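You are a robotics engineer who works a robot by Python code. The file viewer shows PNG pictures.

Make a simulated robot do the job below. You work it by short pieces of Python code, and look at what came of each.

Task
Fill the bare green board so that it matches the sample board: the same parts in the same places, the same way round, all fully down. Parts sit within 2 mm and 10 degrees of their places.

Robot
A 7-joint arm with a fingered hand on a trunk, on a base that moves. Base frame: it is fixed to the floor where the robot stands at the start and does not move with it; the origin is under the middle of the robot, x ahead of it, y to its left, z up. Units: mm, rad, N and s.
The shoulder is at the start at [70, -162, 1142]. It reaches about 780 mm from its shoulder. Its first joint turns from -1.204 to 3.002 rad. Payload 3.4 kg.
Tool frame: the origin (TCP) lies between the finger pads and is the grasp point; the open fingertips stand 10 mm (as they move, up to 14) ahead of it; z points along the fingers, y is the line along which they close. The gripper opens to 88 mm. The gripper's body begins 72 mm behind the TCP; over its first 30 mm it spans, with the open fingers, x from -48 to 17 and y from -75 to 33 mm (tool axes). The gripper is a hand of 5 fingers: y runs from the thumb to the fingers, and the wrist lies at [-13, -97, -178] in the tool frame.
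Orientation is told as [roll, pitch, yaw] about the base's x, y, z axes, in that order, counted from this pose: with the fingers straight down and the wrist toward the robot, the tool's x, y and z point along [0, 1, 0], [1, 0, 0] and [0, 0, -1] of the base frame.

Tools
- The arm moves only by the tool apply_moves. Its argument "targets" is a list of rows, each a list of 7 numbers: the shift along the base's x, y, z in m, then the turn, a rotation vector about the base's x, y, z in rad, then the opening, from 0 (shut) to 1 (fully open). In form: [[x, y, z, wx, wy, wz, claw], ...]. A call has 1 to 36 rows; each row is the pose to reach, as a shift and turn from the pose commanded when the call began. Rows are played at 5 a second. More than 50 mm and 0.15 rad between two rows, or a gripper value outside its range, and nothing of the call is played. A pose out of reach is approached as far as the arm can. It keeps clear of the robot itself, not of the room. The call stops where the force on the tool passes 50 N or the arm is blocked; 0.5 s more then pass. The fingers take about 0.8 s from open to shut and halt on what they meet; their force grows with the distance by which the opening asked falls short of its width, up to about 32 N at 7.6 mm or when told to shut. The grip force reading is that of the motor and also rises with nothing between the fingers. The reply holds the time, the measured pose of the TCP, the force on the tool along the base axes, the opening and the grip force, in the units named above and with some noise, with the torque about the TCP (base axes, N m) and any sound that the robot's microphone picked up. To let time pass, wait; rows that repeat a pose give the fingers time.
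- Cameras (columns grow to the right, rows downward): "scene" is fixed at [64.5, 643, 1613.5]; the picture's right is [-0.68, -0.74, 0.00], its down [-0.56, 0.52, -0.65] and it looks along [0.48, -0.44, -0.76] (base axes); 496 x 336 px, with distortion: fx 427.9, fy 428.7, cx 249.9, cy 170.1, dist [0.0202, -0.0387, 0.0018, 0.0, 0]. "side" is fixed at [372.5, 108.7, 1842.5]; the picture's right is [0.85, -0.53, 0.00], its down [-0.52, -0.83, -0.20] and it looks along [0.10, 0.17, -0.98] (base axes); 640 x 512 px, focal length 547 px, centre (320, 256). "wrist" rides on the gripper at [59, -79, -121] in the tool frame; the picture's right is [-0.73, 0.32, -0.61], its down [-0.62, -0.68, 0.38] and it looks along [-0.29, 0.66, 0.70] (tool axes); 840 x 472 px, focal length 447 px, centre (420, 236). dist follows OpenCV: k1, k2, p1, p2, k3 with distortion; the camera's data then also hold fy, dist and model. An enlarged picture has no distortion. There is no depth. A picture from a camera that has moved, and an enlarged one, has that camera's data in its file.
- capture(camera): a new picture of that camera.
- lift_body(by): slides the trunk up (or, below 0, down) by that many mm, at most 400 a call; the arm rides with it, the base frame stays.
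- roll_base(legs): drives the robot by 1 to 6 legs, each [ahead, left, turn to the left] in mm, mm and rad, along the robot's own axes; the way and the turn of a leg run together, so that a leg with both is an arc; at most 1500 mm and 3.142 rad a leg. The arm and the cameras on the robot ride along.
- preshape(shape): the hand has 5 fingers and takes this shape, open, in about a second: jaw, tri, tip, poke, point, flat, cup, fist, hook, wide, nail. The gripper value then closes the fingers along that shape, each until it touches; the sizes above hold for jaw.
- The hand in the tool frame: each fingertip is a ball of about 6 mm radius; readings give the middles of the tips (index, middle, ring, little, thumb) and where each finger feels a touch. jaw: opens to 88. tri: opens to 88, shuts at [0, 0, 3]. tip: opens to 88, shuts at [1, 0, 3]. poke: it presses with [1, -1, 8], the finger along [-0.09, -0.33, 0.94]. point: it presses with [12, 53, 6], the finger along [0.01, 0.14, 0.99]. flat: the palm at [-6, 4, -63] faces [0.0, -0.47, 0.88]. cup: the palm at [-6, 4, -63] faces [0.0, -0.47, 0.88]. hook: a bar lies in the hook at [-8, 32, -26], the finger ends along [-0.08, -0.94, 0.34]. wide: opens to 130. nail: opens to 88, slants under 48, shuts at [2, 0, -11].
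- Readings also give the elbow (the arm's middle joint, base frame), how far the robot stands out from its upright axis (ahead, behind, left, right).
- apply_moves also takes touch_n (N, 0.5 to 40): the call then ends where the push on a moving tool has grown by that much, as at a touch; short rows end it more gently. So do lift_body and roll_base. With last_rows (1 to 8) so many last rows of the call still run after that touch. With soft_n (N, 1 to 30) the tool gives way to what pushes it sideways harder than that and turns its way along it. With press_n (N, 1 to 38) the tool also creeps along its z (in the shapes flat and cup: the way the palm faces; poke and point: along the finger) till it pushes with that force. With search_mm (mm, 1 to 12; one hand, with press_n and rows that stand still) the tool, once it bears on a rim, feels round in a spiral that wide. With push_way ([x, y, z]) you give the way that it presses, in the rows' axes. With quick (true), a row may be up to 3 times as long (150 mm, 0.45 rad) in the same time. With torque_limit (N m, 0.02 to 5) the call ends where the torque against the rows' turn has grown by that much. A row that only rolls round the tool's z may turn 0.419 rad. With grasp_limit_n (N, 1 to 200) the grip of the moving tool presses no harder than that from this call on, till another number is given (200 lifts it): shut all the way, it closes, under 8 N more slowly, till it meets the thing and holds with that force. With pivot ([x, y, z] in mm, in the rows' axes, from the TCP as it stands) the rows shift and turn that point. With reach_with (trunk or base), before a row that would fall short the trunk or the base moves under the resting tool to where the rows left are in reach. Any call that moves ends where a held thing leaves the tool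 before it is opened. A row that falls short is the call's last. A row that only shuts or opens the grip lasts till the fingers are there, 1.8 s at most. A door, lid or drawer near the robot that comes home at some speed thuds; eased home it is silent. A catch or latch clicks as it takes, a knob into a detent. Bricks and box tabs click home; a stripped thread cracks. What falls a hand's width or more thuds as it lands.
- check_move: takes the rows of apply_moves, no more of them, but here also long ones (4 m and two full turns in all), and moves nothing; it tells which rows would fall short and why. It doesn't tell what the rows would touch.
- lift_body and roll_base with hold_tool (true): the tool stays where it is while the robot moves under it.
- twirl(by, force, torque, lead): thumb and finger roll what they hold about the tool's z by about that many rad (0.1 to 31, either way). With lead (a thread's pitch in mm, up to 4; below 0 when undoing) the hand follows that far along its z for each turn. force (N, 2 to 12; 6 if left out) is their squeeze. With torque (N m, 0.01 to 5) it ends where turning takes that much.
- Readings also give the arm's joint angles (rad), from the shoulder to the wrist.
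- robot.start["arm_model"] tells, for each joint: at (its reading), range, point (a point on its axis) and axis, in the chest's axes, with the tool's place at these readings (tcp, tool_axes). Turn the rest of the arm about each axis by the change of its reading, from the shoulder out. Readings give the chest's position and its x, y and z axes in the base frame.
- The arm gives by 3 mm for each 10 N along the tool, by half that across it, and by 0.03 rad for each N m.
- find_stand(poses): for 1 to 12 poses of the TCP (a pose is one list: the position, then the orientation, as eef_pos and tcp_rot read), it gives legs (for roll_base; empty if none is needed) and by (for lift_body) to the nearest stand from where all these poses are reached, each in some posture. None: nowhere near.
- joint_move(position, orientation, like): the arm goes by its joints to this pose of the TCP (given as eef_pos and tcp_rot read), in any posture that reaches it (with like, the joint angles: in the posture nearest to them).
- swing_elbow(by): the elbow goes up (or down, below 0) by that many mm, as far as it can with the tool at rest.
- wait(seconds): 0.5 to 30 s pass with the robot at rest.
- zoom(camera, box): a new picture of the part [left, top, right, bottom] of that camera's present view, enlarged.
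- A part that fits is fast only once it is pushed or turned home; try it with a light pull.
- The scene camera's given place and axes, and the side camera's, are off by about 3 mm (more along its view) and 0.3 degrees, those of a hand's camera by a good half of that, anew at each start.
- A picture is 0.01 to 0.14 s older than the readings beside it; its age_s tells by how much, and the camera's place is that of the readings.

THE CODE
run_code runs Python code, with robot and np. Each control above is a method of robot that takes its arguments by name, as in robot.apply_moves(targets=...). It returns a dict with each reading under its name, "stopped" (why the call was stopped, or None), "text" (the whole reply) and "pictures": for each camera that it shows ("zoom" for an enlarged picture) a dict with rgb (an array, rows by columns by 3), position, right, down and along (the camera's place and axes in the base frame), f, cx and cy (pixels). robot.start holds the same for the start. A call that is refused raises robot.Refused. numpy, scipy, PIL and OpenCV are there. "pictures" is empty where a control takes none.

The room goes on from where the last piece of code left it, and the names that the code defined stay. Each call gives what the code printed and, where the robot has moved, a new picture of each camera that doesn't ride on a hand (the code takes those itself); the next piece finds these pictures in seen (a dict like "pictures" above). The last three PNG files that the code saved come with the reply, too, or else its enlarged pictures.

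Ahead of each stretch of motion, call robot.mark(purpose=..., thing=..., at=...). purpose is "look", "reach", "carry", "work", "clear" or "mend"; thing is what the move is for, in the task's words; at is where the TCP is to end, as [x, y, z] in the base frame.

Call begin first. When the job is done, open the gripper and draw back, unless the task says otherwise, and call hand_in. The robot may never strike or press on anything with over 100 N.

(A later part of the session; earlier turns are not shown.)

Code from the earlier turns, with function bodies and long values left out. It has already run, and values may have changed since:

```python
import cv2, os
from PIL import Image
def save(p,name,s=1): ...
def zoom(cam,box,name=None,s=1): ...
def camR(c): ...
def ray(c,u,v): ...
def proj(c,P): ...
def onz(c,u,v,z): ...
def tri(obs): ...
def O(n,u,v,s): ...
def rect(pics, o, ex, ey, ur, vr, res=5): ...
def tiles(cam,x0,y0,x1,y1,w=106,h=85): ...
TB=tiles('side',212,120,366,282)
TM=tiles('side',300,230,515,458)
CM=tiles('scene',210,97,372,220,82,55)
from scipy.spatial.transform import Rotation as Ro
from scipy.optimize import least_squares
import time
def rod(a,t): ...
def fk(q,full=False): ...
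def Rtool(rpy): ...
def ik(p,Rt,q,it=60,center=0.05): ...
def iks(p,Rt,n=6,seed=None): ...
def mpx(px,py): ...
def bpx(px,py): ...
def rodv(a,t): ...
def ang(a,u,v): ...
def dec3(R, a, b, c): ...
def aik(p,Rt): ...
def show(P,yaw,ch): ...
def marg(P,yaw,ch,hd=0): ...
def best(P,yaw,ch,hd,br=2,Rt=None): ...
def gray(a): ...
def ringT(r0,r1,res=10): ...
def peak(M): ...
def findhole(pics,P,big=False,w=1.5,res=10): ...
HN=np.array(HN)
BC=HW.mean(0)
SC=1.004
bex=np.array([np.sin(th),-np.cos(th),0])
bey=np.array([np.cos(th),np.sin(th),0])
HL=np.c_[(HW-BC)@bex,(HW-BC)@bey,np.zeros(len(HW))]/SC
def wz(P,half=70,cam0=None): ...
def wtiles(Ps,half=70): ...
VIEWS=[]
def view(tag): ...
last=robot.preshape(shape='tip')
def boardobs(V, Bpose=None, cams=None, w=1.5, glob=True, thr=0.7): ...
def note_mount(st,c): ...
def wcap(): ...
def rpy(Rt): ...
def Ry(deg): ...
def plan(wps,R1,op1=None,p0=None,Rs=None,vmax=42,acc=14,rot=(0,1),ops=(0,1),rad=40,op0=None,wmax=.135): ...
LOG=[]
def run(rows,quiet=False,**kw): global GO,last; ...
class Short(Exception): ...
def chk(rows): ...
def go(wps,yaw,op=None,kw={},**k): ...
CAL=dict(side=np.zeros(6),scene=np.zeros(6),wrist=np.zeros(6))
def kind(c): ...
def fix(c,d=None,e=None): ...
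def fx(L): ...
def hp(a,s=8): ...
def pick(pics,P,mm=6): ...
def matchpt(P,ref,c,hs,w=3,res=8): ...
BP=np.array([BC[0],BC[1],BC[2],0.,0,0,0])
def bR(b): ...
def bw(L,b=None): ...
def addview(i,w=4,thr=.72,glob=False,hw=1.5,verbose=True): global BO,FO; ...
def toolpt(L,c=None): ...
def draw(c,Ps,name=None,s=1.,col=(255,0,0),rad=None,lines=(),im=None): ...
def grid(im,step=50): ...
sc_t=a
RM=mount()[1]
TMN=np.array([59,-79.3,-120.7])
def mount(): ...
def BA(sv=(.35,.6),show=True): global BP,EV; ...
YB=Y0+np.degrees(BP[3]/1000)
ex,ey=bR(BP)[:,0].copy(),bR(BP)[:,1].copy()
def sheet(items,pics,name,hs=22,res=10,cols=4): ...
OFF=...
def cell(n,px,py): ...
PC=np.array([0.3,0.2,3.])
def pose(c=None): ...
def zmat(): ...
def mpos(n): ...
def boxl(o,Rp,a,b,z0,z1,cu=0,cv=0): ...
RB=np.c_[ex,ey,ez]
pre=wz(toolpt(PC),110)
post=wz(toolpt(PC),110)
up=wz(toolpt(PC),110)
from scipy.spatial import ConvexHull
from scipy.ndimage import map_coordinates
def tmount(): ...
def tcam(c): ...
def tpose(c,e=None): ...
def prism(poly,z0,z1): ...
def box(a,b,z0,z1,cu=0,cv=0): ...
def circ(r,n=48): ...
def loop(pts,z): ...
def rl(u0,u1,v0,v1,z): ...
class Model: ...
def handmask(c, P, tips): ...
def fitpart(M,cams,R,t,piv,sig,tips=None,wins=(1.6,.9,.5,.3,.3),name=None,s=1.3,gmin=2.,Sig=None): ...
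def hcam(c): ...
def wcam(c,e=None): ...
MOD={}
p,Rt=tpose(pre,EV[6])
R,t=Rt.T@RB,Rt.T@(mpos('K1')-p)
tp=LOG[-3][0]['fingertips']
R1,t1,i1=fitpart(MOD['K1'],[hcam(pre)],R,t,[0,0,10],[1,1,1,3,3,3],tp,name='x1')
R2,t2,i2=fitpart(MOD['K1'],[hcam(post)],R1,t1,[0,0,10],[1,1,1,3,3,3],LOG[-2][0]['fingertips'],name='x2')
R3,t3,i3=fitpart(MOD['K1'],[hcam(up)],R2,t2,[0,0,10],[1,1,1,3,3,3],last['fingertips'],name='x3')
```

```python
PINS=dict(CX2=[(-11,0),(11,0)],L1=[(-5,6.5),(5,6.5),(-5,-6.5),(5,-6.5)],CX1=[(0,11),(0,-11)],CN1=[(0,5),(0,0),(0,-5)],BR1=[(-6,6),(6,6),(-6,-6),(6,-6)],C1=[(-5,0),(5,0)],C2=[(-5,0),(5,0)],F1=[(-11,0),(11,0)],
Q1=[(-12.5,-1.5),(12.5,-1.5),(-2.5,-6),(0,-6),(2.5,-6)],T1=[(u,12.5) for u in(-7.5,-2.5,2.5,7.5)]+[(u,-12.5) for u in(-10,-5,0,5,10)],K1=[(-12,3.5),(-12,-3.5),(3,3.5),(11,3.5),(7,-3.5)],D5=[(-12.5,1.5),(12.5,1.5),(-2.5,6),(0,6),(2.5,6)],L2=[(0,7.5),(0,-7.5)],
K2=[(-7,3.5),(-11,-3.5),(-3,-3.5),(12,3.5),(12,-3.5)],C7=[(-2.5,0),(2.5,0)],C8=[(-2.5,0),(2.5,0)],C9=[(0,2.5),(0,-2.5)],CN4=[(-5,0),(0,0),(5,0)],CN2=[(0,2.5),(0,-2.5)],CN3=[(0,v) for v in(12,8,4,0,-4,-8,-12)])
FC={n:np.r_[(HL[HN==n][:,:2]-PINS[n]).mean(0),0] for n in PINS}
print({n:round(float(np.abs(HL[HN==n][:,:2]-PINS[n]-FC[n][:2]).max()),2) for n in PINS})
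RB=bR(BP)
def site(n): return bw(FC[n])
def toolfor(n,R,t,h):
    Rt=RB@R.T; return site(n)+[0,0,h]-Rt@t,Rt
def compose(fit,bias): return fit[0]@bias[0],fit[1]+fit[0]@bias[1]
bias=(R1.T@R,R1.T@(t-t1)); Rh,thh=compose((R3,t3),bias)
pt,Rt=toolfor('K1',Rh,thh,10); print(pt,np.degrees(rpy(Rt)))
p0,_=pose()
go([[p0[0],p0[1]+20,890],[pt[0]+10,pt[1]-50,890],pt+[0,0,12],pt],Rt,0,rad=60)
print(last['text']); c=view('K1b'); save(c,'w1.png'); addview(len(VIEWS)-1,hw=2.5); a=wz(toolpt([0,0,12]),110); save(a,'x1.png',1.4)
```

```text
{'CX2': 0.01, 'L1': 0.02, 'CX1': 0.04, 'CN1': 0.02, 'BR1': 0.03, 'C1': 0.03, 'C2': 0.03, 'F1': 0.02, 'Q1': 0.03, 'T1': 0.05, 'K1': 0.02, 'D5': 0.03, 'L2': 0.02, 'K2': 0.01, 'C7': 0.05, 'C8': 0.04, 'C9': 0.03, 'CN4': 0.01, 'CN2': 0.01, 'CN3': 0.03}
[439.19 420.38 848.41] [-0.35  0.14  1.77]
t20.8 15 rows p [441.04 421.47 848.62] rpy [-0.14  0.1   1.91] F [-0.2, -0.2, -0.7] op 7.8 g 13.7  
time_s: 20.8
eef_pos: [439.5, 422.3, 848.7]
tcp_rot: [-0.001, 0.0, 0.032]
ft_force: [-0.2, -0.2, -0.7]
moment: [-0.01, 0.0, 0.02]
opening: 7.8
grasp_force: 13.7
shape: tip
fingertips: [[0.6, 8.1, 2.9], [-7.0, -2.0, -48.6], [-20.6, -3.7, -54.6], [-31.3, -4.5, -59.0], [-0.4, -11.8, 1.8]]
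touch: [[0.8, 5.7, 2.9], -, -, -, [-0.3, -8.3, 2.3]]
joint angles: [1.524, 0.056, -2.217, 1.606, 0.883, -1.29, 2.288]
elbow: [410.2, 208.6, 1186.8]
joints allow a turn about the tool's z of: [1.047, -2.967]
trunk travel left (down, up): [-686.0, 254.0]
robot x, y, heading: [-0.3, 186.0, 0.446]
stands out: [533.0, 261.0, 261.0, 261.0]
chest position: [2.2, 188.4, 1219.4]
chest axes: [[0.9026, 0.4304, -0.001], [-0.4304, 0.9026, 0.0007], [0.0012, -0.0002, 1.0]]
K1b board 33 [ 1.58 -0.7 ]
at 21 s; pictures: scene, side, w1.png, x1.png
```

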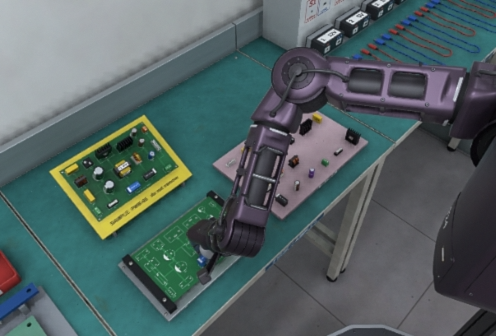

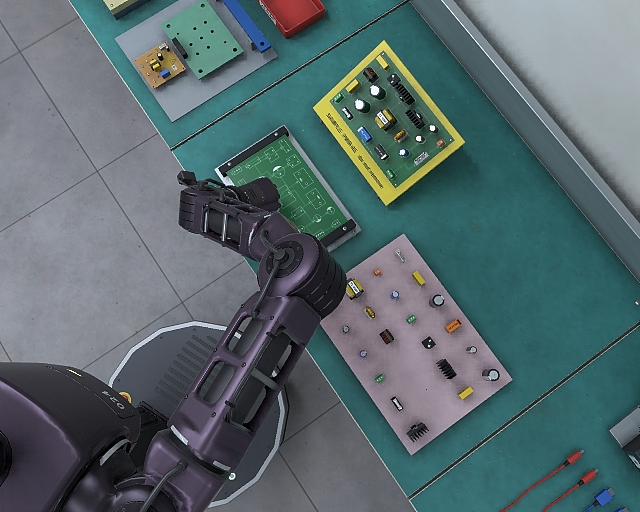

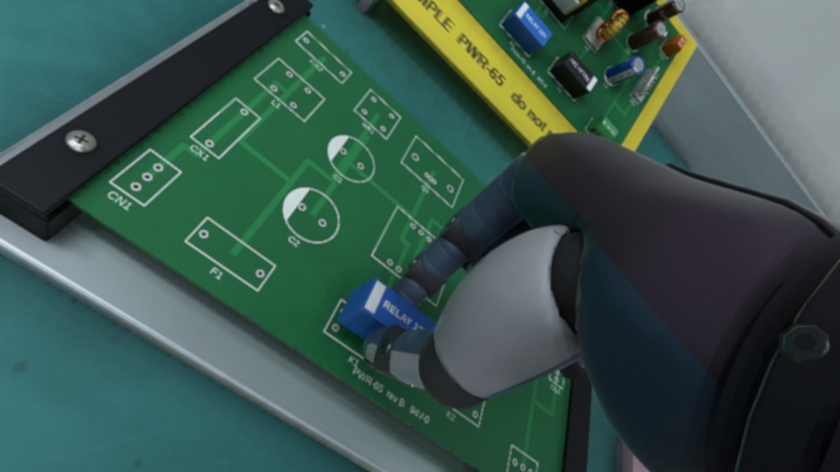

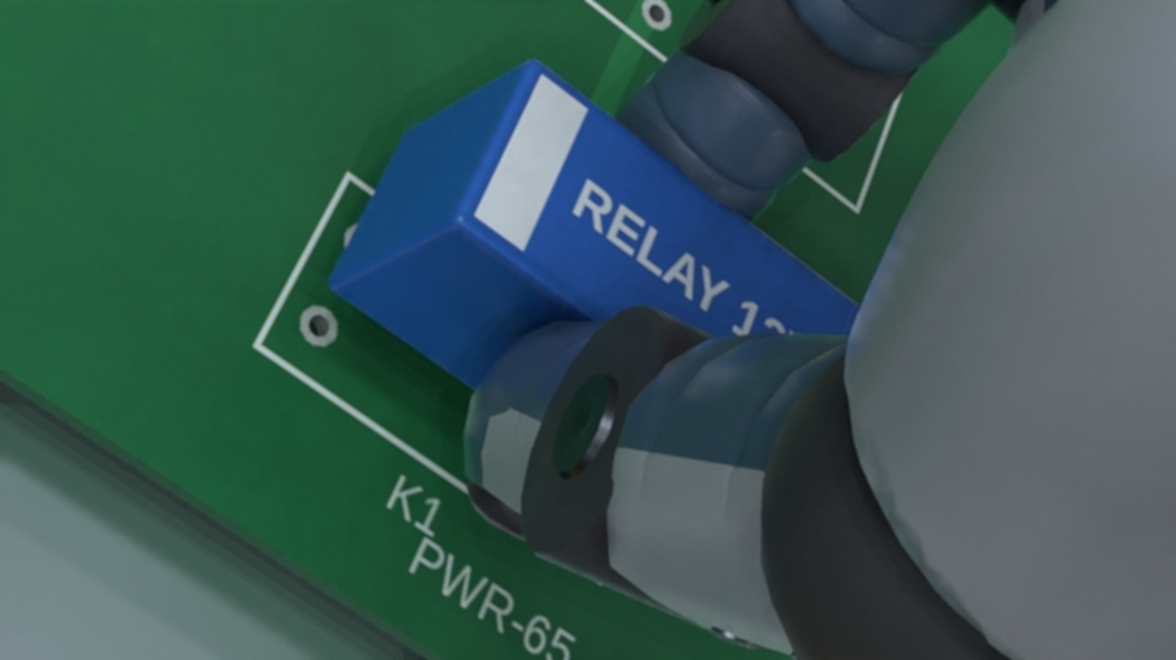

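```python
RES=8; REFB=gray(rect(TB,BC,bex*SC,bey*SC,[-130,130],[-90,90],RES)); REFH=hp(REFB,6)
msk=np.zeros(REFB.shape,np.uint8); u0,u1,v0,v1=FC['CN1'][0]-7,FC['CN3'][0]+6.5,FC['CN1'][1]-15,FC['C7'][1]+8.5
msk[int((90-v1)*RES):int((90-v0)*RES),int((130+u0)*RES):int((130+u1)*RES)]=255
KP=cv2.goodFeaturesToTrack(cv2.GaussianBlur(REFB,(0,0),2),260,.03,4*RES,mask=msk,blockSize=15)[:,0].round().astype(int)
KL=np.c_[KP[:,0]/RES-130,90-KP[:,1]/RES,np.zeros(len(KP))]; print(len(KP))
def wt6():
    return [zoom('wrist',b) for b in([0,0,300,169],[0,150,300,319],[0,303,300,472],[250,0,550,169],[250,150,550,319],[250,303,550,472])]
def solve_e(ob,e0=None,sg=.08,pri=(1.,2.)):
    Rc=np.array([camR(o[1]) for o in ob]); Pc=np.array([o[1]['position'] for o in ob]); xy=np.array([(o[2]-[o[1]['cx'],o[1]['cy']])/o[1]['f'] for o in ob]); P=np.array([o[0] for o in ob])
    def res(e,k=None):
        d=CAL['wrist']+e; q=Ro.from_rotvec(d[3:]/1000).apply(np.einsum('nij,nj->ni',Rc,P-Pc)-d[:3]); r=(q[:,:2]-xy*q[:,2:])
        if k is None: return r
        r=r/np.sqrt(1+(r**2).sum(1,keepdims=True)/k**2)**.9; return np.r_[r.ravel()/sg,e/np.repeat(pri,3)]
    e=np.zeros(6) if e0 is None else e0
    for k in (3,.6,.15): s=least_squares(res,e,args=(k,),method='lm'); e=s.x
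    r=np.linalg.norm(res(e),axis=1); return e,r,np.linalg.inv(s.jac.T@s.jac)
def bmatch(T,e,w,thr=.75):
    F=[fix(c,e=e) for c in T]; W=bw(KL); ob=[]; h=int(2.25*RES); Rb=bR(BP); UV=np.array([proj(f,W) for f in F]); dep=(W-F[0]['position'])@F[0]['along']
    mg=np.minimum(UV,np.array([840,472])-UV).min(-1)*dep/F[0]['f']; p,Rt=tpose(T[0],e); hm=handmask(None,(W-p)@Rt,last['fingertips'])
    for k in np.where((mg.max(0)>3)&(dep>0)&~hm)[0]:
        i=mg[:,k].argmax(); a=REFH[KP[k,1]-h:KP[k,1]+h,KP[k,0]-h:KP[k,0]+h]; H=2.25+w+2
        b=hp(gray(rect([F[i]],W[k],Rb[:,0],Rb[:,1],[-H,H-1e-6],[-H+1e-6,H],RES)),6)[2*RES:-2*RES,2*RES:-2*RES]
        x,y,s=peak(cv2.matchTemplate(b,a,cv2.TM_CCOEFF_NORMED))
        if s>thr: ob.append((W[k],T[i],proj(F[i],W[k]+Rb[:,0]*(x/RES-w)+Rb[:,1]*(w-y/RES))))
    return ob
def locb(T=None,verbose=True):
    T=T or wt6(); ob=bmatch(T,np.zeros(6),3.5); e,r,C=solve_e(ob); ob=bmatch(T,e,.75,.8); e,r,C=solve_e(ob,e)
    p,Rt=tpose(T[0],e)
    if verbose: print('locb n',len(r),'in',int((r<.15).sum()),'med %.3f'%np.median(r),'true-read',p-pose(T[0])[0],'sd',np.sqrt(np.diag(C))[:3])
    return e,p,Rt,T
t0=time.time(); e,p,Rt,T=locb(); print(e,time.time()-t0)
R4,t4,i4=fitpart(MOD['K1'],[hcam(a)],R3,t3,[0,0,10],[.4,.4,.4,2,2,2],last['fingertips'],name='x1',wins=(.8,.5,.3,.3)); print(i4)
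Rh,thh=compose((R4,t4),bias)
def report(n,p,Rt,Rh,thh):
    Rw=Rt@Rh; o=p+Rt@thh; d=RB.T@(o-site(n)); a=np.degrees(Ro.from_matrix(RB.T@Rw).as_rotvec()); tipsd=np.array([RB.T@(o+Rw@np.r_[q,-4]-site(n))-np.r_[q,0] for q in PINS[n]])
    print(n,'base off(u,v,h)',d,'rot',a,'pin tips mean',tipsd.mean(0),'max xy %.2f'%np.linalg.norm(tipsd[:,:2],axis=1).max()); return d,a,tipsd
report('K1',p,Rt,Rh,thh);
```

```text
168
locb n 88 in 88 med 0.023 true-read [-1.61  0.69  0.03] sd [0.08 0.07 0.04]
[-0.7   0.47 -1.24  0.97  1.86 -1.62] 3.885930299758911
{'d': array([ 0.14, -0.08, -0.05,  1.01,  0.24, -1.08]), 'sd': array([0.11, 0.2 , 0.3 , 0.38, 0.29, 0.3 ]), 'n': 288, 'inl': 0.8055555555555556}
K1 base off(u,v,h) [-2.03  0.06 10.29] rot [-1.03  0.58  1.16] pin tips mean [-2.08 -0.02  6.29] max xy 2.15
at 21 s; pictures: x1.png
```

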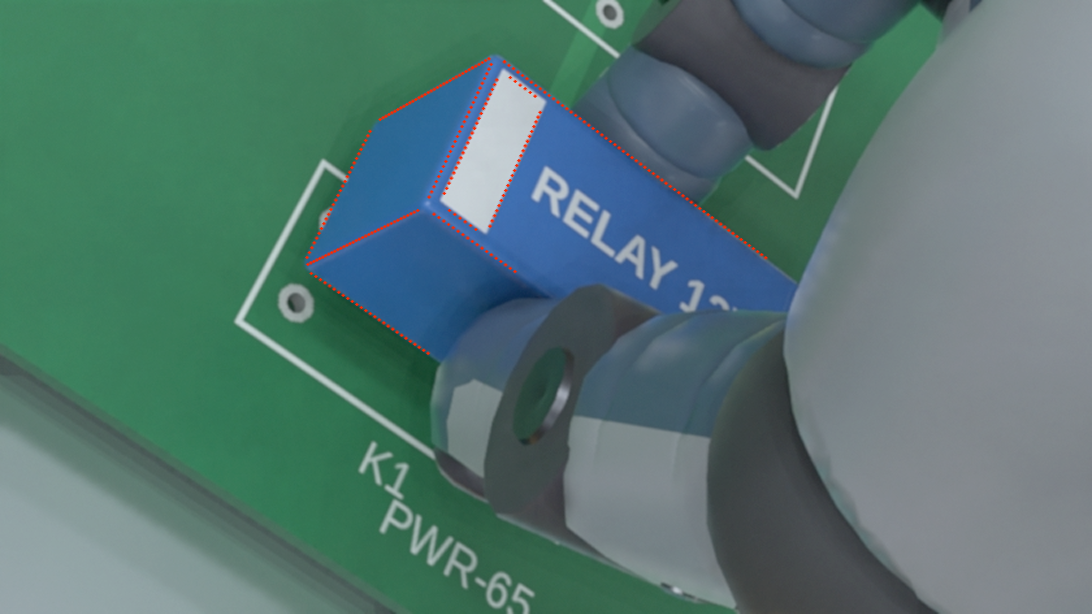

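```python
HELD=dict(n='K1',M=MOD['K1'],fit=(R4,t4),bias=bias,piv=[0,0,10])
def inhand(name='x1',sig=[.4,.4,.4,2,2,2],wins=(1.,.6,.35,.3),half=110):
    H=HELD; R,t=H['fit']; a=wz(toolpt(t+R@np.array([0,0,H['piv'][2]*.7])),half); H['img']=a
    R,t,i=fitpart(H['M'],[hcam(a)],R,t,H['piv'],sig,last['fingertips'],name=name,wins=wins); H['fit']=(R,t)
    print('inhand d',i['d'],'n',i['n'],'inl %.2f'%i['inl']); return compose((R,t),H['bias'])
def measure(name='x1',**k):
    global ST
    e,p,Rt,T=locb(); Rh,th_=inhand(name,**k); d,a,tp=report(HELD['n'],p,Rt,Rh,th_); ST=dict(p=p,Rt=Rt,Rh=Rh,th=th_,d=d,a=a,e=e,T=T,tp=tp); return ST
def step(h,n=None,op=0,**kw):
    pt,Rt=toolfor(HELD['n'],ST['Rh'],ST['th'],h); d=(pt-ST['p'])/1000; rv=Ro.from_matrix(Rt@ST['Rt'].T).as_rotvec()
    n=n or max(2,int(np.ceil(np.linalg.norm(rv)/.06))); fr=np.arange(1,n+1)/n; fl=np.minimum(1,fr*1.5)
    return run([[float(x) for x in (*(d[:2]*b),d[2]*a,*(rv*b),op)] for a,b in zip(fr,fl)],**kw)
ST=dict(p=p,Rt=Rt,Rh=Rh,th=thh)
step(6,touch_n=2.5); measure();
```

```text
t21.6 2 rows p [438.93 417.9  845.17] rpy [-0.74 -0.42  0.9 ] F [0.1, 0.2, 0.9] op 7.8 g 14.0  
locb n 91 in 91 med 0.023 true-read [-0.4   1.3   0.58] sd [0.08 0.07 0.04]
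inhand d [ 0.03 -0.05 -0.07  0.1   0.05 -0.03] n 290 inl 0.80
K1 base off(u,v,h) [ 0.95 -0.87  7.43] rot [-0.47 -0.05  0.19] pin tips mean [ 0.95 -0.91  3.42] max xy 1.35
at 22 s; pictures: scene, side, x1.png
```

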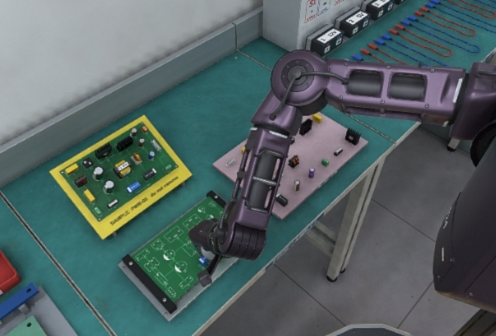

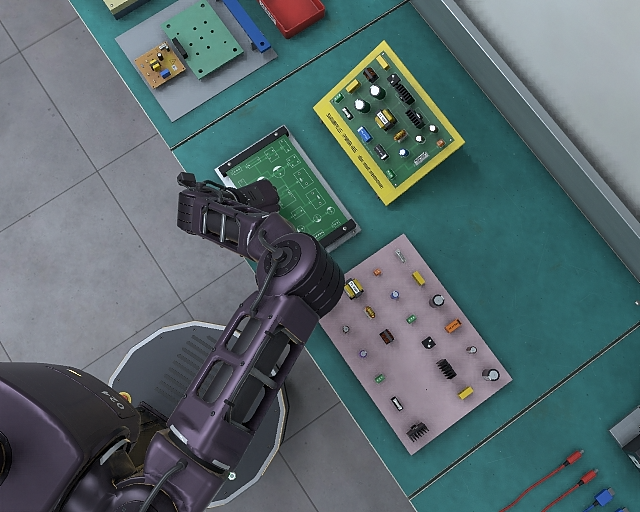

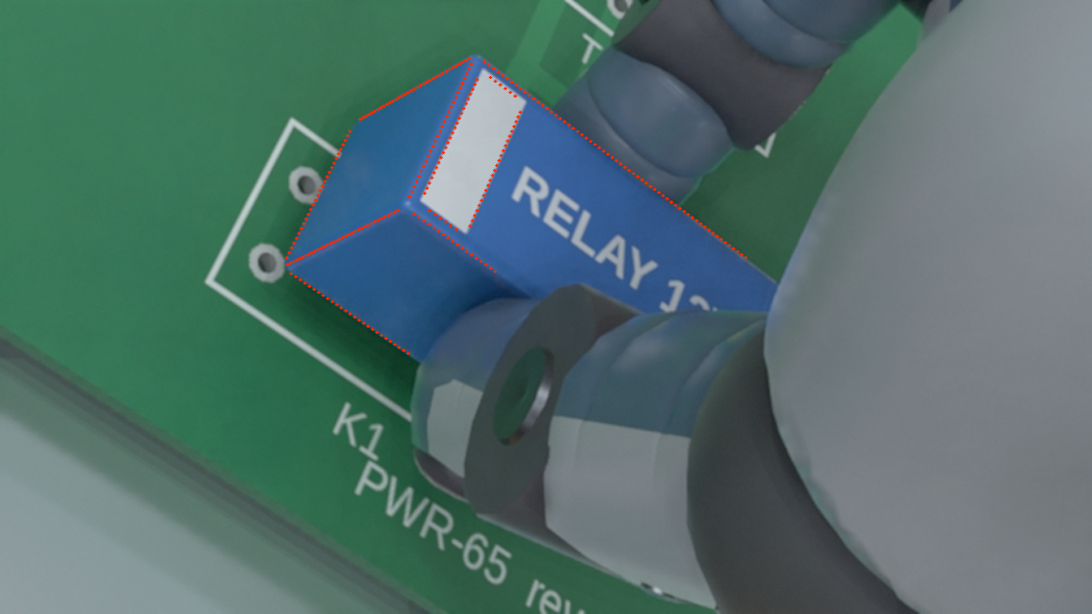

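```python
print(last['eef_pos'],last['joint angles'],last['chest position'])
step(5,touch_n=2.5); measure(); print(last['eef_pos'],last['joint angles'],last['chest position'])
```

```text
[438.4, 420.0, 846.2] [1.515, 0.045, -2.222, 1.6, 0.883, -1.314, 2.304] [2.2, 188.4, 1219.4]
t22.4 2 rows p [439.38 419.13 844.33] rpy [-0.69 -1.14  0.96] F [0.0, -0.1, 0.4] op 7.8 g 14.1  
locb n 88 in 88 med 0.022 true-read [-0.12  0.8  -1.89] sd [0.08 0.06 0.04]
inhand d [ 0.02 -0.04 -0.05  0.08  0.02 -0.09] n 286 inl 0.81
K1 base off(u,v,h) [ 0.24 -0.01  4.14] rot [ 0.06 -0.05  0.28] pin tips mean [ 0.24 -0.01  0.14] max xy 0.27
[439.0, 420.3, 843.5] [1.504, 0.038, -2.227, 1.59, 0.871, -1.318, 2.309] [2.2, 188.4, 1219.4]
at 22 s; pictures: scene, side, x1.png
```

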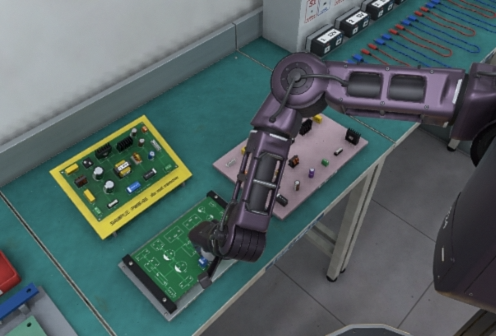

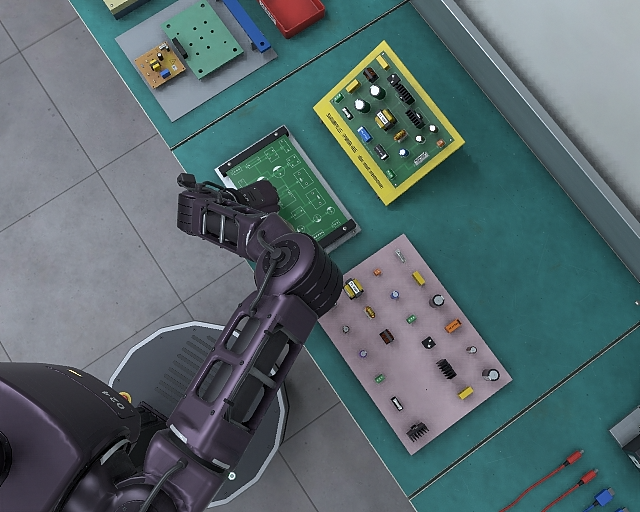

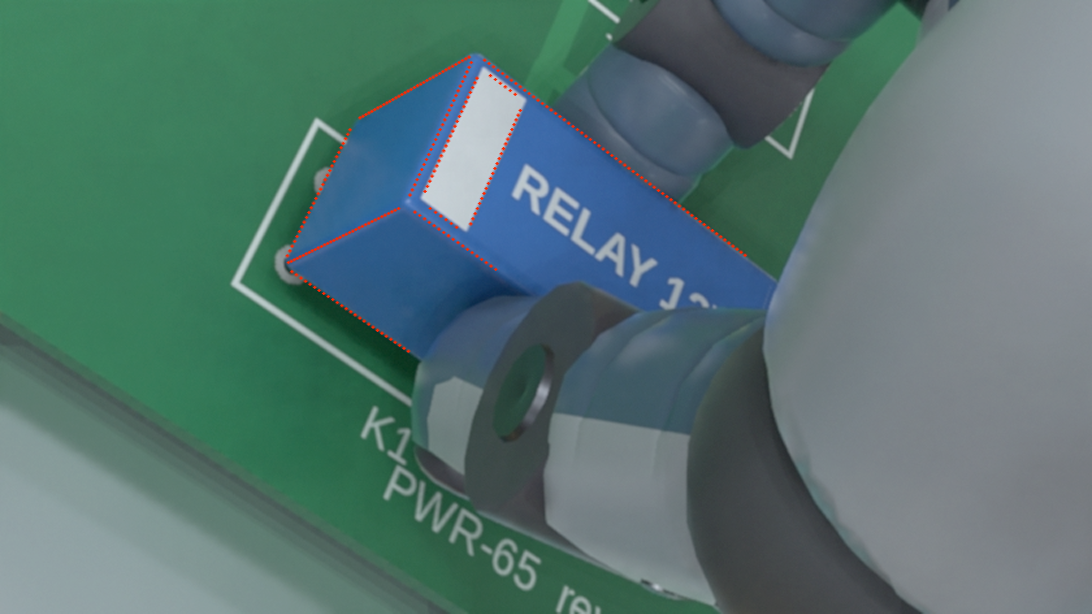

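```python
step(-1.5,n=4,touch_n=5); print(last['text']); measure();
```

```text
t23.6 4 rows p [439.31 420.11 837.18] rpy [-0.65 -1.    0.41] F [-0.8, -0.8, 3.4] op 8.0 g 14.6  
time_s: 23.6
eef_pos: [439.0, 420.8, 839.1]
tcp_rot: [-0.012, -0.018, 0.006]
ft_force: [-0.8, -0.8, 3.4]
moment: [0.01, 0.0, 0.02]
opening: 8.0
grasp_force: 14.6
shape: tip
fingertips: [[1.0, 6.9, 3.1], [-7.0, -2.0, -48.6], [-20.6, -3.7, -54.6], [-31.3, -4.5, -59.0], [-0.4, -11.8, 1.8]]
touch: [[0.3, 4.8, 2.0], -, -, -, [0.5, -8.2, 1.9]]
joint angles: [1.491, 0.033, -2.227, 1.569, 0.869, -1.314, 2.309]
elbow: [407.5, 215.2, 1179.1]
joints allow a turn about the tool's z of: [1.047, -2.967]
trunk travel left (down, up): [-705.0, 235.0]
robot x, y, heading: [-0.3, 186.0, 0.446]
stands out: [532.0, 261.0, 261.0, 261.0]
chest position: [3.5, 186.8, 1218.9]
chest axes: [[0.9027, 0.4304, -0.0005], [-0.4304, 0.9027, 0.0008], [0.0007, -0.0005, 1.0]]
locb n 78 in 78 med 0.022 true-read [0.31 0.54 0.68] sd [0.09 0.07 0.05]
inhand d [-0.12  0.07 -0.23  0.65  0.99 -1.25] n 281 inl 0.72
K1 base off(u,v,h) [-0.55  0.33 -0.19] rot [-0.63  0.98  1.04] pin tips mean [-0.63  0.27 -4.19] max xy 0.84
at 24 s; pictures: scene, side, x1.png
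```

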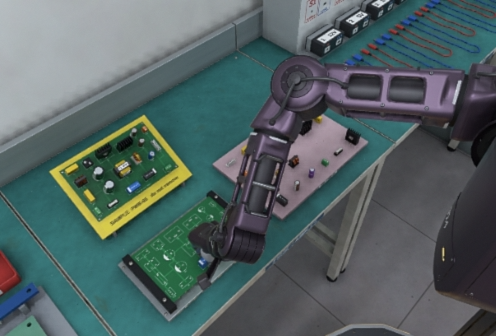

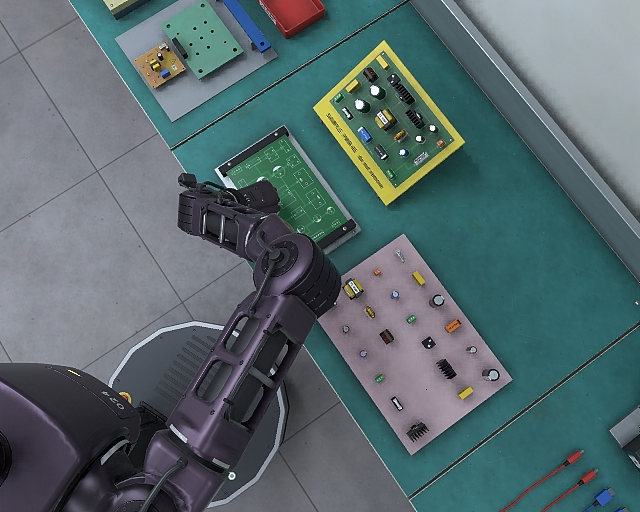

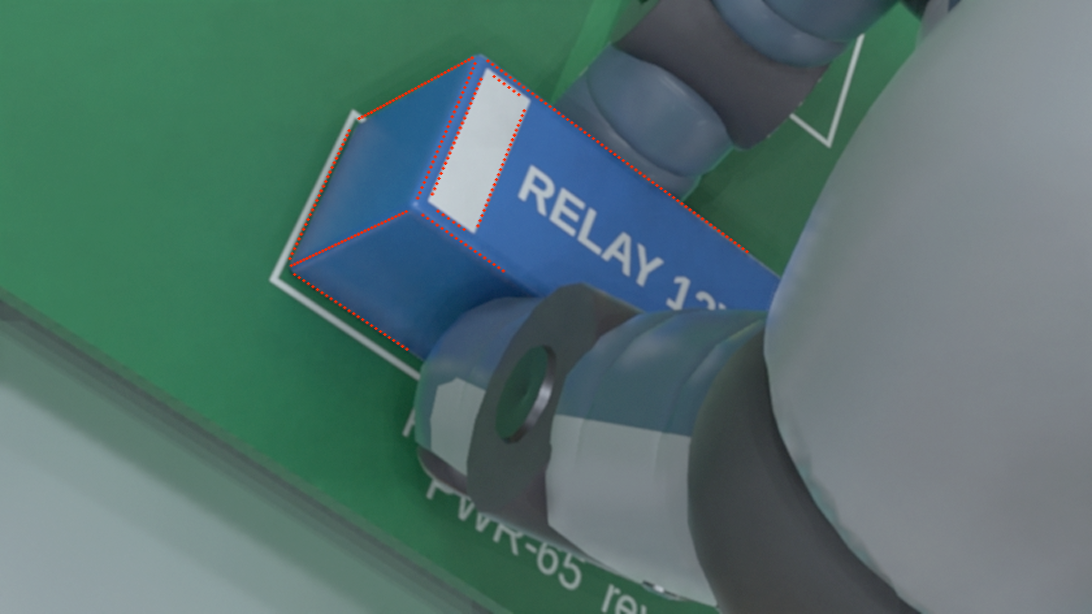

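```python
robot.mark(purpose='work',thing='blue relay K1',at=[*pose()[0][:2],838])
run([[0,0,-.0008,0,0,0,0],[0,0,-.0016,0,0,0,0]],touch_n=6); measure();
def Rg(yaw,tilt=0): return Ry(yaw)@Ro.from_euler('y',tilt,degrees=True).as_matrix()
P=mpos('BR'); p0,_=pose()
for tilt in (0,-10,10):
    rows=plan([p0+[0,0,50],[P[0]-20,P[1]+60,890],P+[0,0,30],P+[0,0,10]],Rg(YB-90,tilt),.3,rot=(.1,.9)); print(tilt,len(rows),robot.check_move(targets=rows)['text'][:330])
print({n:FC[n][:2].round(1).tolist() for n in FC})
```

```text
t24.3 2 rows p [439.39 419.97 836.96] rpy [-0.6  -1.02  0.44] F [-1.2, 0.0, 5.1] op 8.1 g 14.2  
locb n 78 in 78 med 0.022 true-read [0.35 0.54 0.6 ] sd [0.09 0.07 0.05]
inhand d [ 0.06  0.03 -0.12 -0.1   0.13 -0.24] n 274 inl 0.66
K1 base off(u,v,h) [-0.49  0.49 -0.38] rot [-0.51  1.15  1.33] pin tips mean [-0.59  0.43 -4.37] max xy 0.96
0 17 every row is in reach
fingertips at the last pose, as now bent (base frame): [[567.0, 30.0, 817.0], [559.0, 39.0, 869.0], [545.0, 40.0, 875.0], [535.0, 41.0, 879.0], [565.0, 49.0, 818.0]]
-10 17 every row is in reach
fingertips at the last pose, as now bent (base frame): [[567.0, 30.0, 817.0], [568.0, 39.0, 870.0], [555.0, 41.0, 878.0], [546.0, 41.0, 884.0], [565.0, 49.0, 818.0]]
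10 17 would fall short: row 12, 13, 14 (row 12: joint 6, 7 at its end (1 is at the shoulder); short by 9.0 mm and 0.052 rad; another posture of the arm reaches the last pose; with reach_with the robot looks for a place from which the rows are in reach)
fingertips at the last pose, as now bent (base frame): [[568.0, 30.0, 817.0], [551.
{'CX2': [-93.2, 54.5], 'L1': [-93.2, 22.5], 'CX1': [-99.1, -15.5], 'CN1': [-104.0, -51.5], 'BR1': [-57.1, 50.6], 'C1': [-55.0, 14.5], 'C2': [-55.0, -23.5], 'F1': [-69.0, -56.5], 'Q1': [-17.1, 46.6], 'T1': [-7.1, -5.4], 'K1': [-13.0, -53.4], 'D5': [30.9, 42.7], 'L2': [35.0, -1.3], 'K2': [35.0, -49.3], 'C7': [67.0, 52.7], 'C8': [64.9, 22.7], 'C9': [65.0, -15.2], 'CN4': [79.1, -60.3], 'CN2': [93.9, 46.8], 'CN3': [93.0, 1.8]}
at 24 s; pictures: scene, side, x1.png
```

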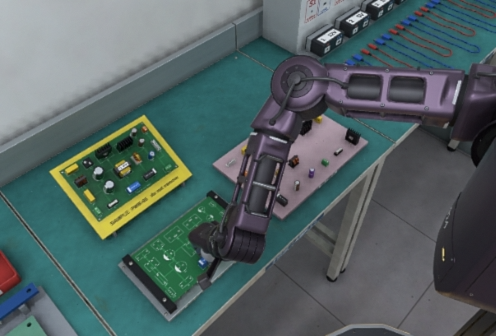

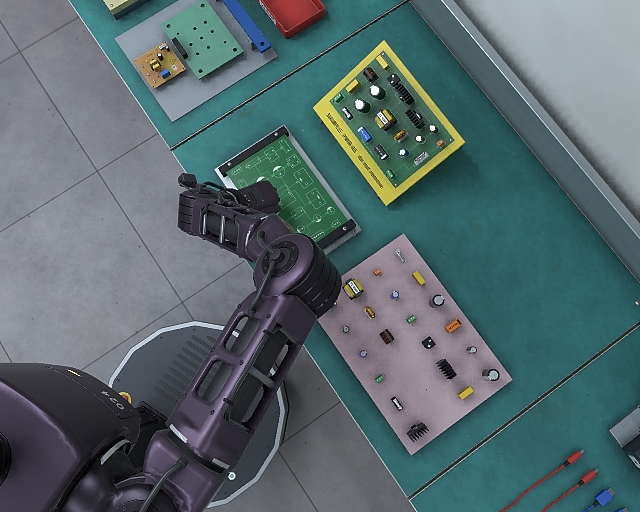

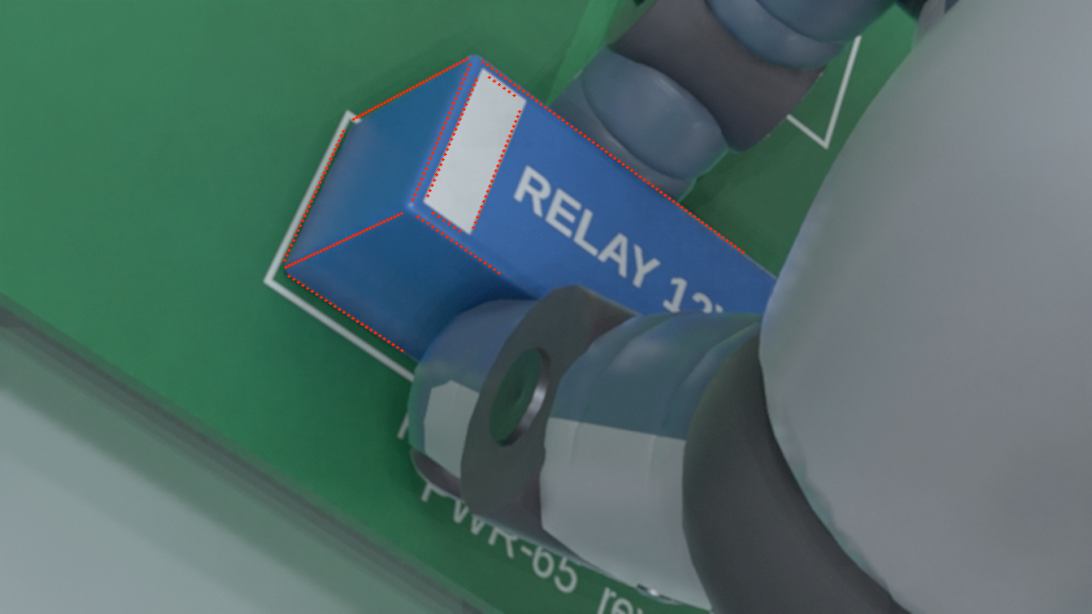

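```python
for k,(i,nm) in enumerate(((6,'x1'),(4,'x2'))):
    c=VIEWS[i]['c']; im=cv2.resize((255*(c['rgb'][130:450,320:620]/255)**.6).astype(np.uint8),None,fx=3.5,fy=3.5,interpolation=cv2.INTER_CUBIC); Image.fromarray(grid(im,100)).save(nm+'.png')
save(dict(rgb=grid(cv2.resize((255*(sc_t['rgb']/255)**.7).astype(np.uint8),None,fx=2,fy=2),100)),'x3.png')
```

```text
at 24 s; pictures: x1.png, x2.png, x3.png
```

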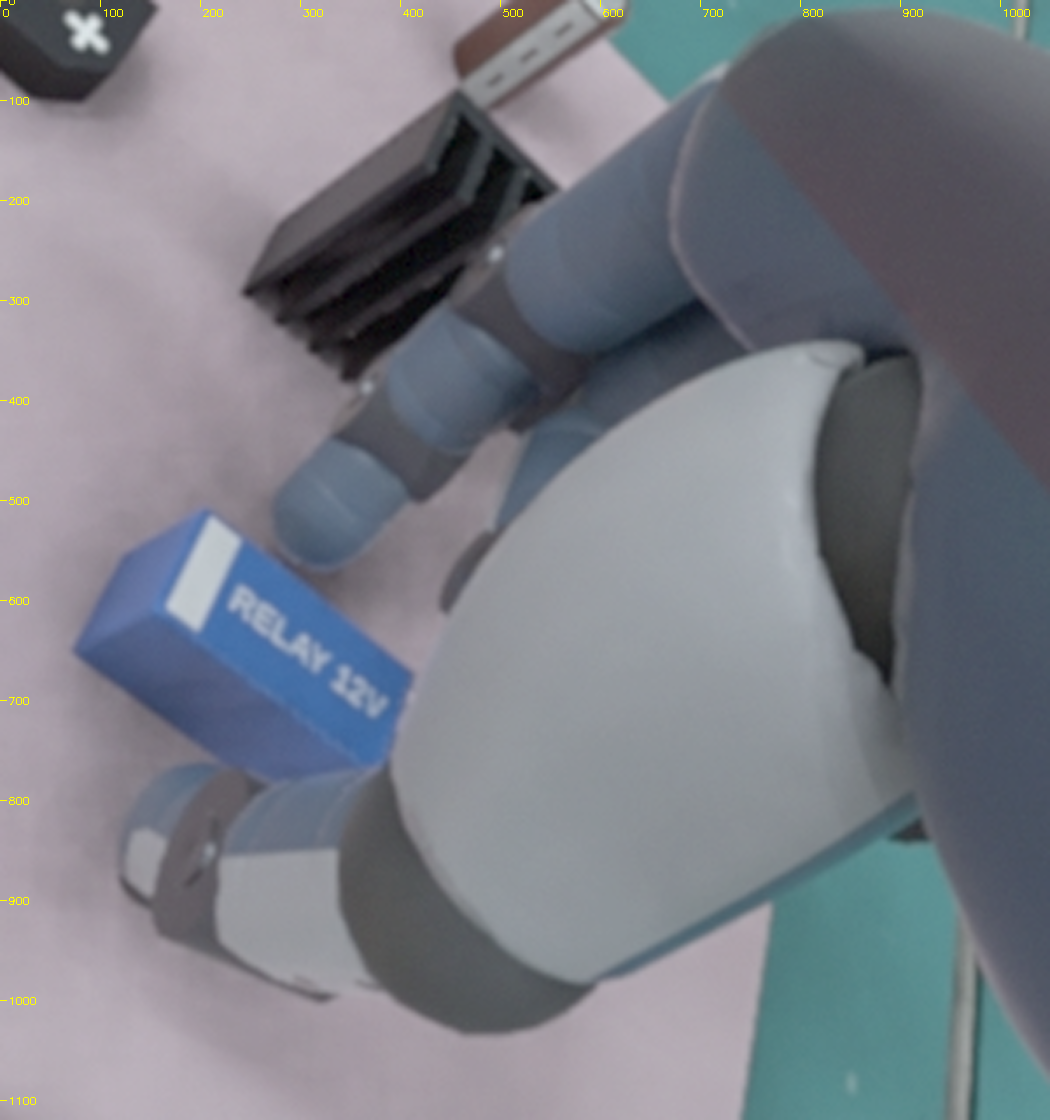

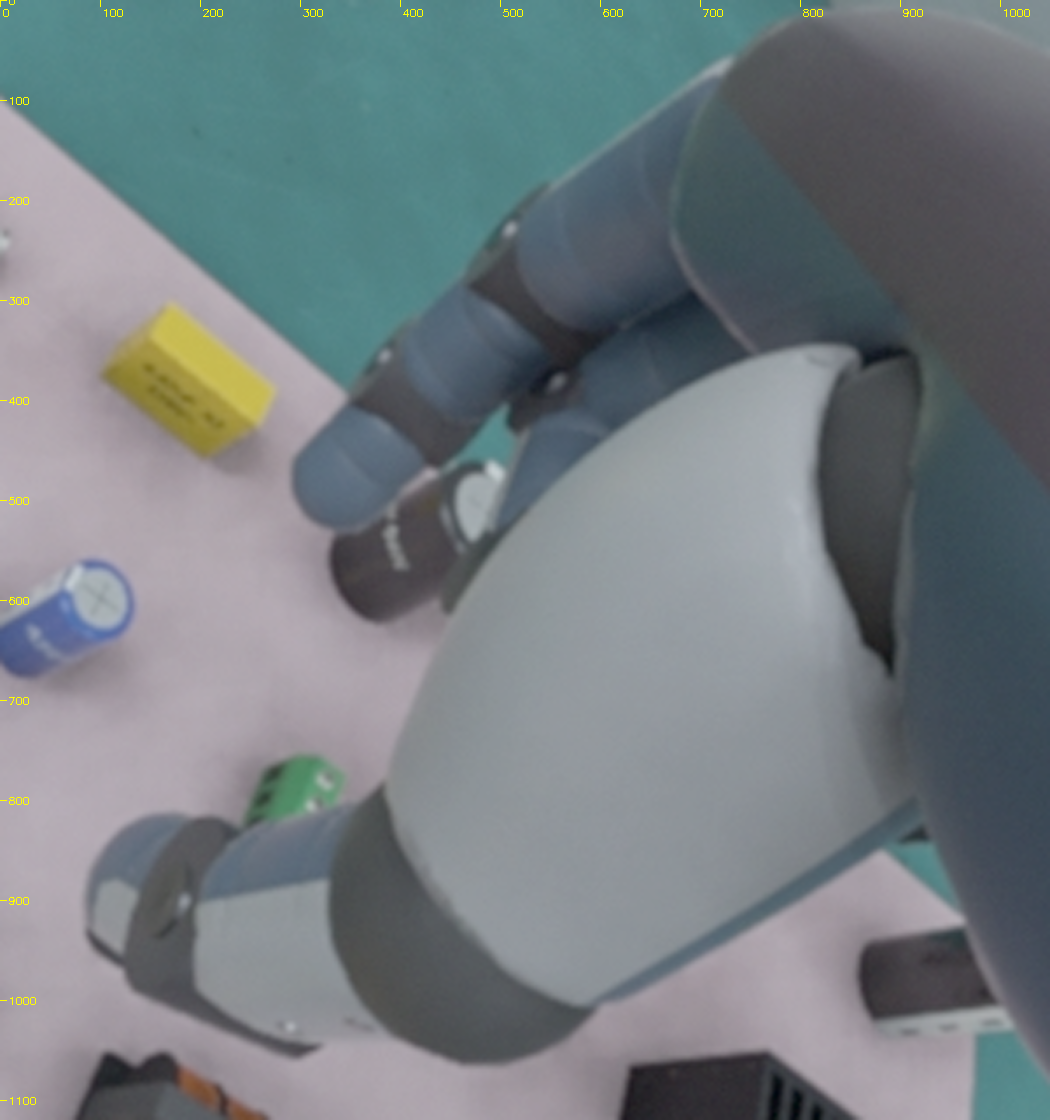

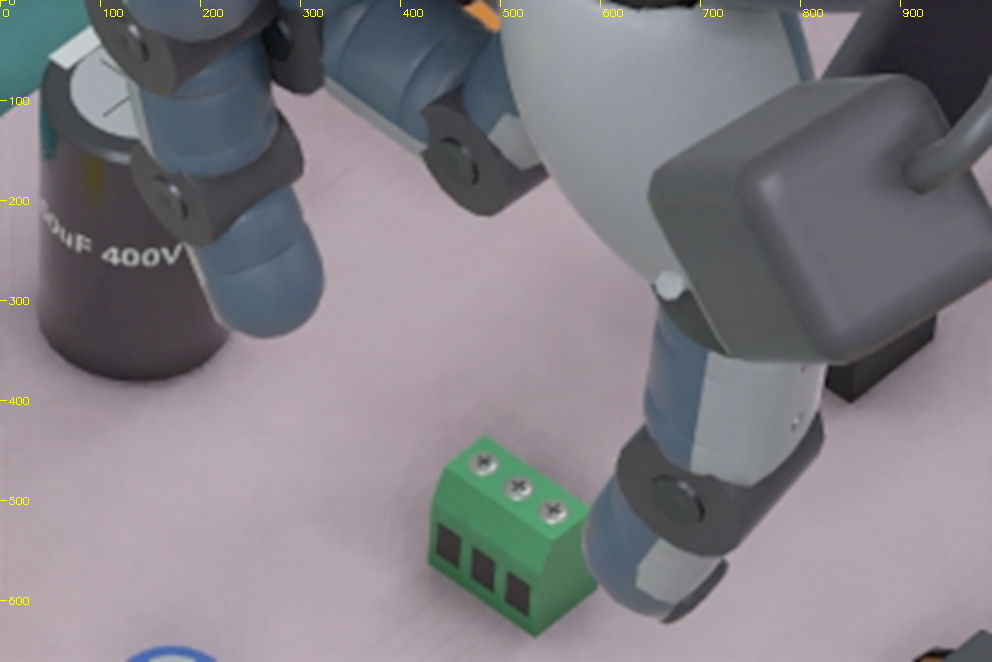

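```python
f=tcam(dict(f=447.1,cx=420,cy=236))
def onx(px,py,x):
    o,d=ray(f,320+px/3.5,130+py/3.5); return o+d*(x-o[0])/d[0]
p4,R4_=tpose(VIEWS[4]['c'],EV[4])
for nm,w,s in [('DIP',(378,358),(165,197)),('PIP',(500,232),(126,38)),('thumbIP',(172,900),(678,502)),('midPIP',(545,385),(275,35)),('index',(340,478),(266,279)),('thumb',(163,888),(661,540))]:
    P,e=tri([(fix(VIEWS[4]['c'],e=EV[4]),320+w[0]/3.5,130+w[1]/3.5),(fix(sc_t),s[0]/2,s[1]/2)]); print(nm,R4_.T@(P-p4),np.round(e,2))
print('26mm: DIP',onx(360,388,8),'PIP',onx(487,256,11),'IP',onx(198,850,10),'MCP',onx(480,890,2))
print('38mm: DIP',onx(378,358,8),'PIP',onx(500,232,11),'IP',onx(172,900,10),'MCP',onx(472,920,2))
o,d=ray(fix(sc_t),453/2,160/2); o=R4_.T@(o-p4); d=R4_.T@d; print('midDIP',o+d*(0-o[0])/d[0])
```

```text
DIP [ 6.65 31.41 -7.16] [0.24 0.24]
PIP [  9.85  34.24 -28.7 ] [0.26 0.26]
thumbIP [  7.06 -34.06 -14.6 ] [0.01 0.01]
midPIP [ -4.23  28.06 -23.38] [0.38 0.38]
index [ 0.55 23.41  2.69] [0.19 0.19]
thumb [  1.58 -27.84  -0.6 ] [0.31 0.31]
26mm: DIP [ 8.   24.61 -8.74] PIP [ 11.    28.58 -29.83] IP [ 10.   -32.88 -21.49] MCP [  2.   -35.39 -44.86]
38mm: DIP [ 8.   28.59 -9.75] PIP [ 11.    31.8  -30.42] IP [ 10.   -36.8  -20.84] MCP [  2.   -37.47 -44.94]
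midDIP [  0.     1.46 -29.01]
at 24 s; pictures: none, as the robot has not moved
```

```python
def Rz(d): return Ro.from_euler('z',d,degrees=True).as_matrix()
def rbox(a,b,z0,z1,r,cu=0,cv=0):
    out=[]
    for e in np.radians([0,30,60,90]):
        for az in np.radians([0,30,60,90]):
            d=r*np.array([np.cos(e)*np.cos(az),np.cos(e)*np.sin(az),np.sin(e)])
            for i in(-1,1):
                for j in(-1,1):
                    out+=[[cu+i*(a/2-r+d[0]),cv+j*(b/2-r+d[1]),z1-r+d[2]],[cu+i*(a/2-r+d[0]),cv+j*(b/2-r+d[1]),z0+r-d[2]]]
    return np.unique(np.round(out,5),axis=0)
def tr(spec,R,t=np.zeros(3)):
    S,D,Oc=spec; return [V@R.T+t for V in S],[(R@a+t,R@b+t) for a,b in D],[V@R.T+t for V in Oc]
def cyl(r,h,b=.3): return np.r_[prism(circ(r),0,h-b),prism(circ(r-b),h-b,h)]
def cap(r,h):   # stripe on the left
    k=r/11; cr=5.9*k; D=loop(circ(7.7*k,32),h)+rl(-10.5*k,-7.95*k,-3.6*k,3.6*k,h)
    for s in(-1,1): D+=[(np.array([-cr,s*.2,h]),np.array([cr,s*.2,h])),(np.array([s*.2,-cr,h]),np.array([s*.2,cr,h])),(np.array([-r-.02,s*3.5*k,1]),np.array([-r-.02,s*3.5*k,h-1.5]))]
    return [prism(circ(r),0,h-.25)],D,[]
def term(n):    # long along v, openings on the left
    L=5*n+.6; V=np.array([[u,v,z] for u,z in((-5,0),(5,0),(5,10),(3.2,13.6),(-3.2,13.6),(-5,10)) for v in(-L/2,L/2)],float); D=[]
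    for k in range(n): D+=loop(circ(1.6,14)+[0,5*(k-(n-1)/2)],13.8)
    return [V],D,[]
plus=np.array([(.7,.7),(2.55,.7),(2.55,-.7),(.7,-.7),(.7,-2.55),(-.7,-2.55),(-.7,-.7),(-2.55,-.7),(-2.55,.7),(-.7,.7),(-.7,2.55),(.7,2.55)])
def cylx(r,u0,u1,z): return np.array([[u,a,z+b] for u in(u0,u1) for a,b in circ(r,24)])
SP={}
SP['K1']=([rbox(29,12.8,0,16,.5)],rl(-13.55,-9.7,-5.55,5.55,16.05),[]); SP['K2']=tr(SP['K1'],Rz(180))
SP['BR1']=([prism([(-9.5,-9.5),(9.5,-9.5),(9.5,9.5),(-4.5,9.5),(-9.5,4.5)],0,8)],loop(plus+[-4.3,2.8],8.05)+rl(1.6,3.6,-6.5,-2.4,8.05),[])
SP['CX2']=([rbox(26,10,0,18.6,.6)],[],[]); SP['CX1']=tr(SP['CX2'],Rz(90))
SP['C1']=SP['C2']=cap(11,35); SP['C7']=cap(6.5,25); SP['C8']=tr(SP['C7'],Rz(180)); SP['C9']=tr(SP['C7'],Rz(90))
SP['CN1']=term(3); SP['CN4']=tr(term(3),Rz(90)); SP['CN2']=tr(term(2),Rz(180))
SP['T1']=([box(35.4,11.6,2.5,31),box(29.5,30,0,2.5)],rl(-12.1,12.1,-4.05,4.05,31.1),[rbox(24,27.5,4,27,3),box(18,29,7,23)])
SP['L1']=([box(23.7,4.8,2,23.6),box(23.6,17.8,0,2)],[],[cylx(9,-9.5,9.5,12)])
SP['L2']=([box(14,22,0,2)],[],[cylx(12,-5.6,5.6,14)])
SP['F1']=([box(26.4,10,0,5),rbox(5,7,5,11.4,1,-8.1),rbox(5,7,5,11.4,1,8.1),cylx(2.5,-6,6,8.4)],[],[])
SP['Q1']=([box(34,3,0,33.6,0,-1.5)]+[box(1.4,11,0,33.6,u,5.5) for u in np.linspace(-16.3,16.3,7)],[],[box(10,4.6,4,14,0,-5.3),box(10,3,14,21,0,-4.5)]); SP['D5']=tr(SP['Q1'],Rz(180))
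SP['CN3']=([box(9,28,0,3),box(1.2,24,3,11.7,-3.87)],[],[box(1,1,3,11.7,0,v) for v in range(-12,13,4)])
JOB=dict(K1=('K1',0),BR1=('BR',180),F1=('F',0),CN3=('W',-90),CN2=('Or',0),CN1=('G1',0),CN4=('G2',-90),K2=('K2',-90),CX2=('Xa',0),CX1=('Xb',0),L1=('Ch',0),L2=('Tor',90),C7=('BrA',0),C8=('BrB',90),C9=('Blue',90),T1=('T',0),Q1=('H2',90),D5=('H1',0),C1=('BigB',-90),C2=('BigA',90))
OFF['H1']=(0,4);OFF['H2']=(-4,0)
# exact grid of the mat
ns=[JOB[n][0] for n in JOB]; o=mpos('K2'); Gd=np.array([[round((mpos(m)-o)@ex/54)*54,round((mpos(m)-o)@ey/56)*56] for m in ns],float); Pm=np.array([mpos(m)[:2] for m in ns])
sol=least_squares(lambda x:(x[:2]+x[3]*Gd@np.array([[np.sin(x[2]),-np.cos(x[2])],[np.cos(x[2]),np.sin(x[2])]])-Pm).ravel(),[*o[:2],.047,1],loss='soft_l1',f_scale=.1); print(sol.x,np.degrees(sol.x[2]),np.abs(sol.fun).max())
YM=np.degrees(sol.x[2]); RMAT=Rz(YM-90); ZM=zmat(); OM=np.r_[sol.x[:2],ZM]
MG={n:np.r_[g*sol.x[3],0] for n,g in zip(JOB,Gd)}
def msite(n): return OM+RMAT@MG[n]
def mrot(n): return RMAT@Rz(-JOB[n][1])
MOD={n:Model(*SP[n]) for n in SP}
def over(n,c,R,t,hs=24,size=400,gam=.7):
    uv=proj(c,t+R@np.array([0,0,12.])); pm=c['f']/((t-c['position'])@c['along']); s=size/(2*hs*pm)
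    im=cv2.warpAffine((255*(c['rgb']/255)**gam).astype(np.uint8),np.array([[s,0,size/2-(uv[0]-.5)*s-.5],[0,s,size/2-(uv[1]-.5)*s-.5]]),(size,size),flags=cv2.INTER_CUBIC)
    P,_,_=MOD[n].samples(R.T@(c['position']-t),.8)
    for q in (proj(c,P@R.T+t)-uv)*s+size/2-.5: cv2.circle(im,(int(q[0]*16),int(q[1]*16)),10,(255,30,0),-1,cv2.LINE_AA,4)
    cv2.putText(im,n,(6,20),0,.6,(255,255,0),1); return im
def mosaic(ims,name,cols=4):
    ims=list(ims)
    while len(ims)%cols: ims.append(np.zeros_like(ims[0]))
    Image.fromarray(np.vstack([np.hstack(ims[i:i+cols]) for i in range(0,len(ims),cols)])).save(name+'.png')
L=['BR1','F1','CN3','CN1','CX2','L1','L2','C8','T1','Q1','C1','K2']
mosaic([over(n,fix(pick(CM,msite(n)+[0,0,12],1)),mrot(n),msite(n),27,380) for n in L],'x1')
mosaic([over(n,fix(pick(TM,msite(n)+[0,0,12],1)),mrot(n),msite(n),22,380) for n in L],'x2')
```

```text
[445.97 193.18   0.05   1.  ] 2.7839777116474878 0.13113761288938264
at 24 s; pictures: x1.png, x2.png
```

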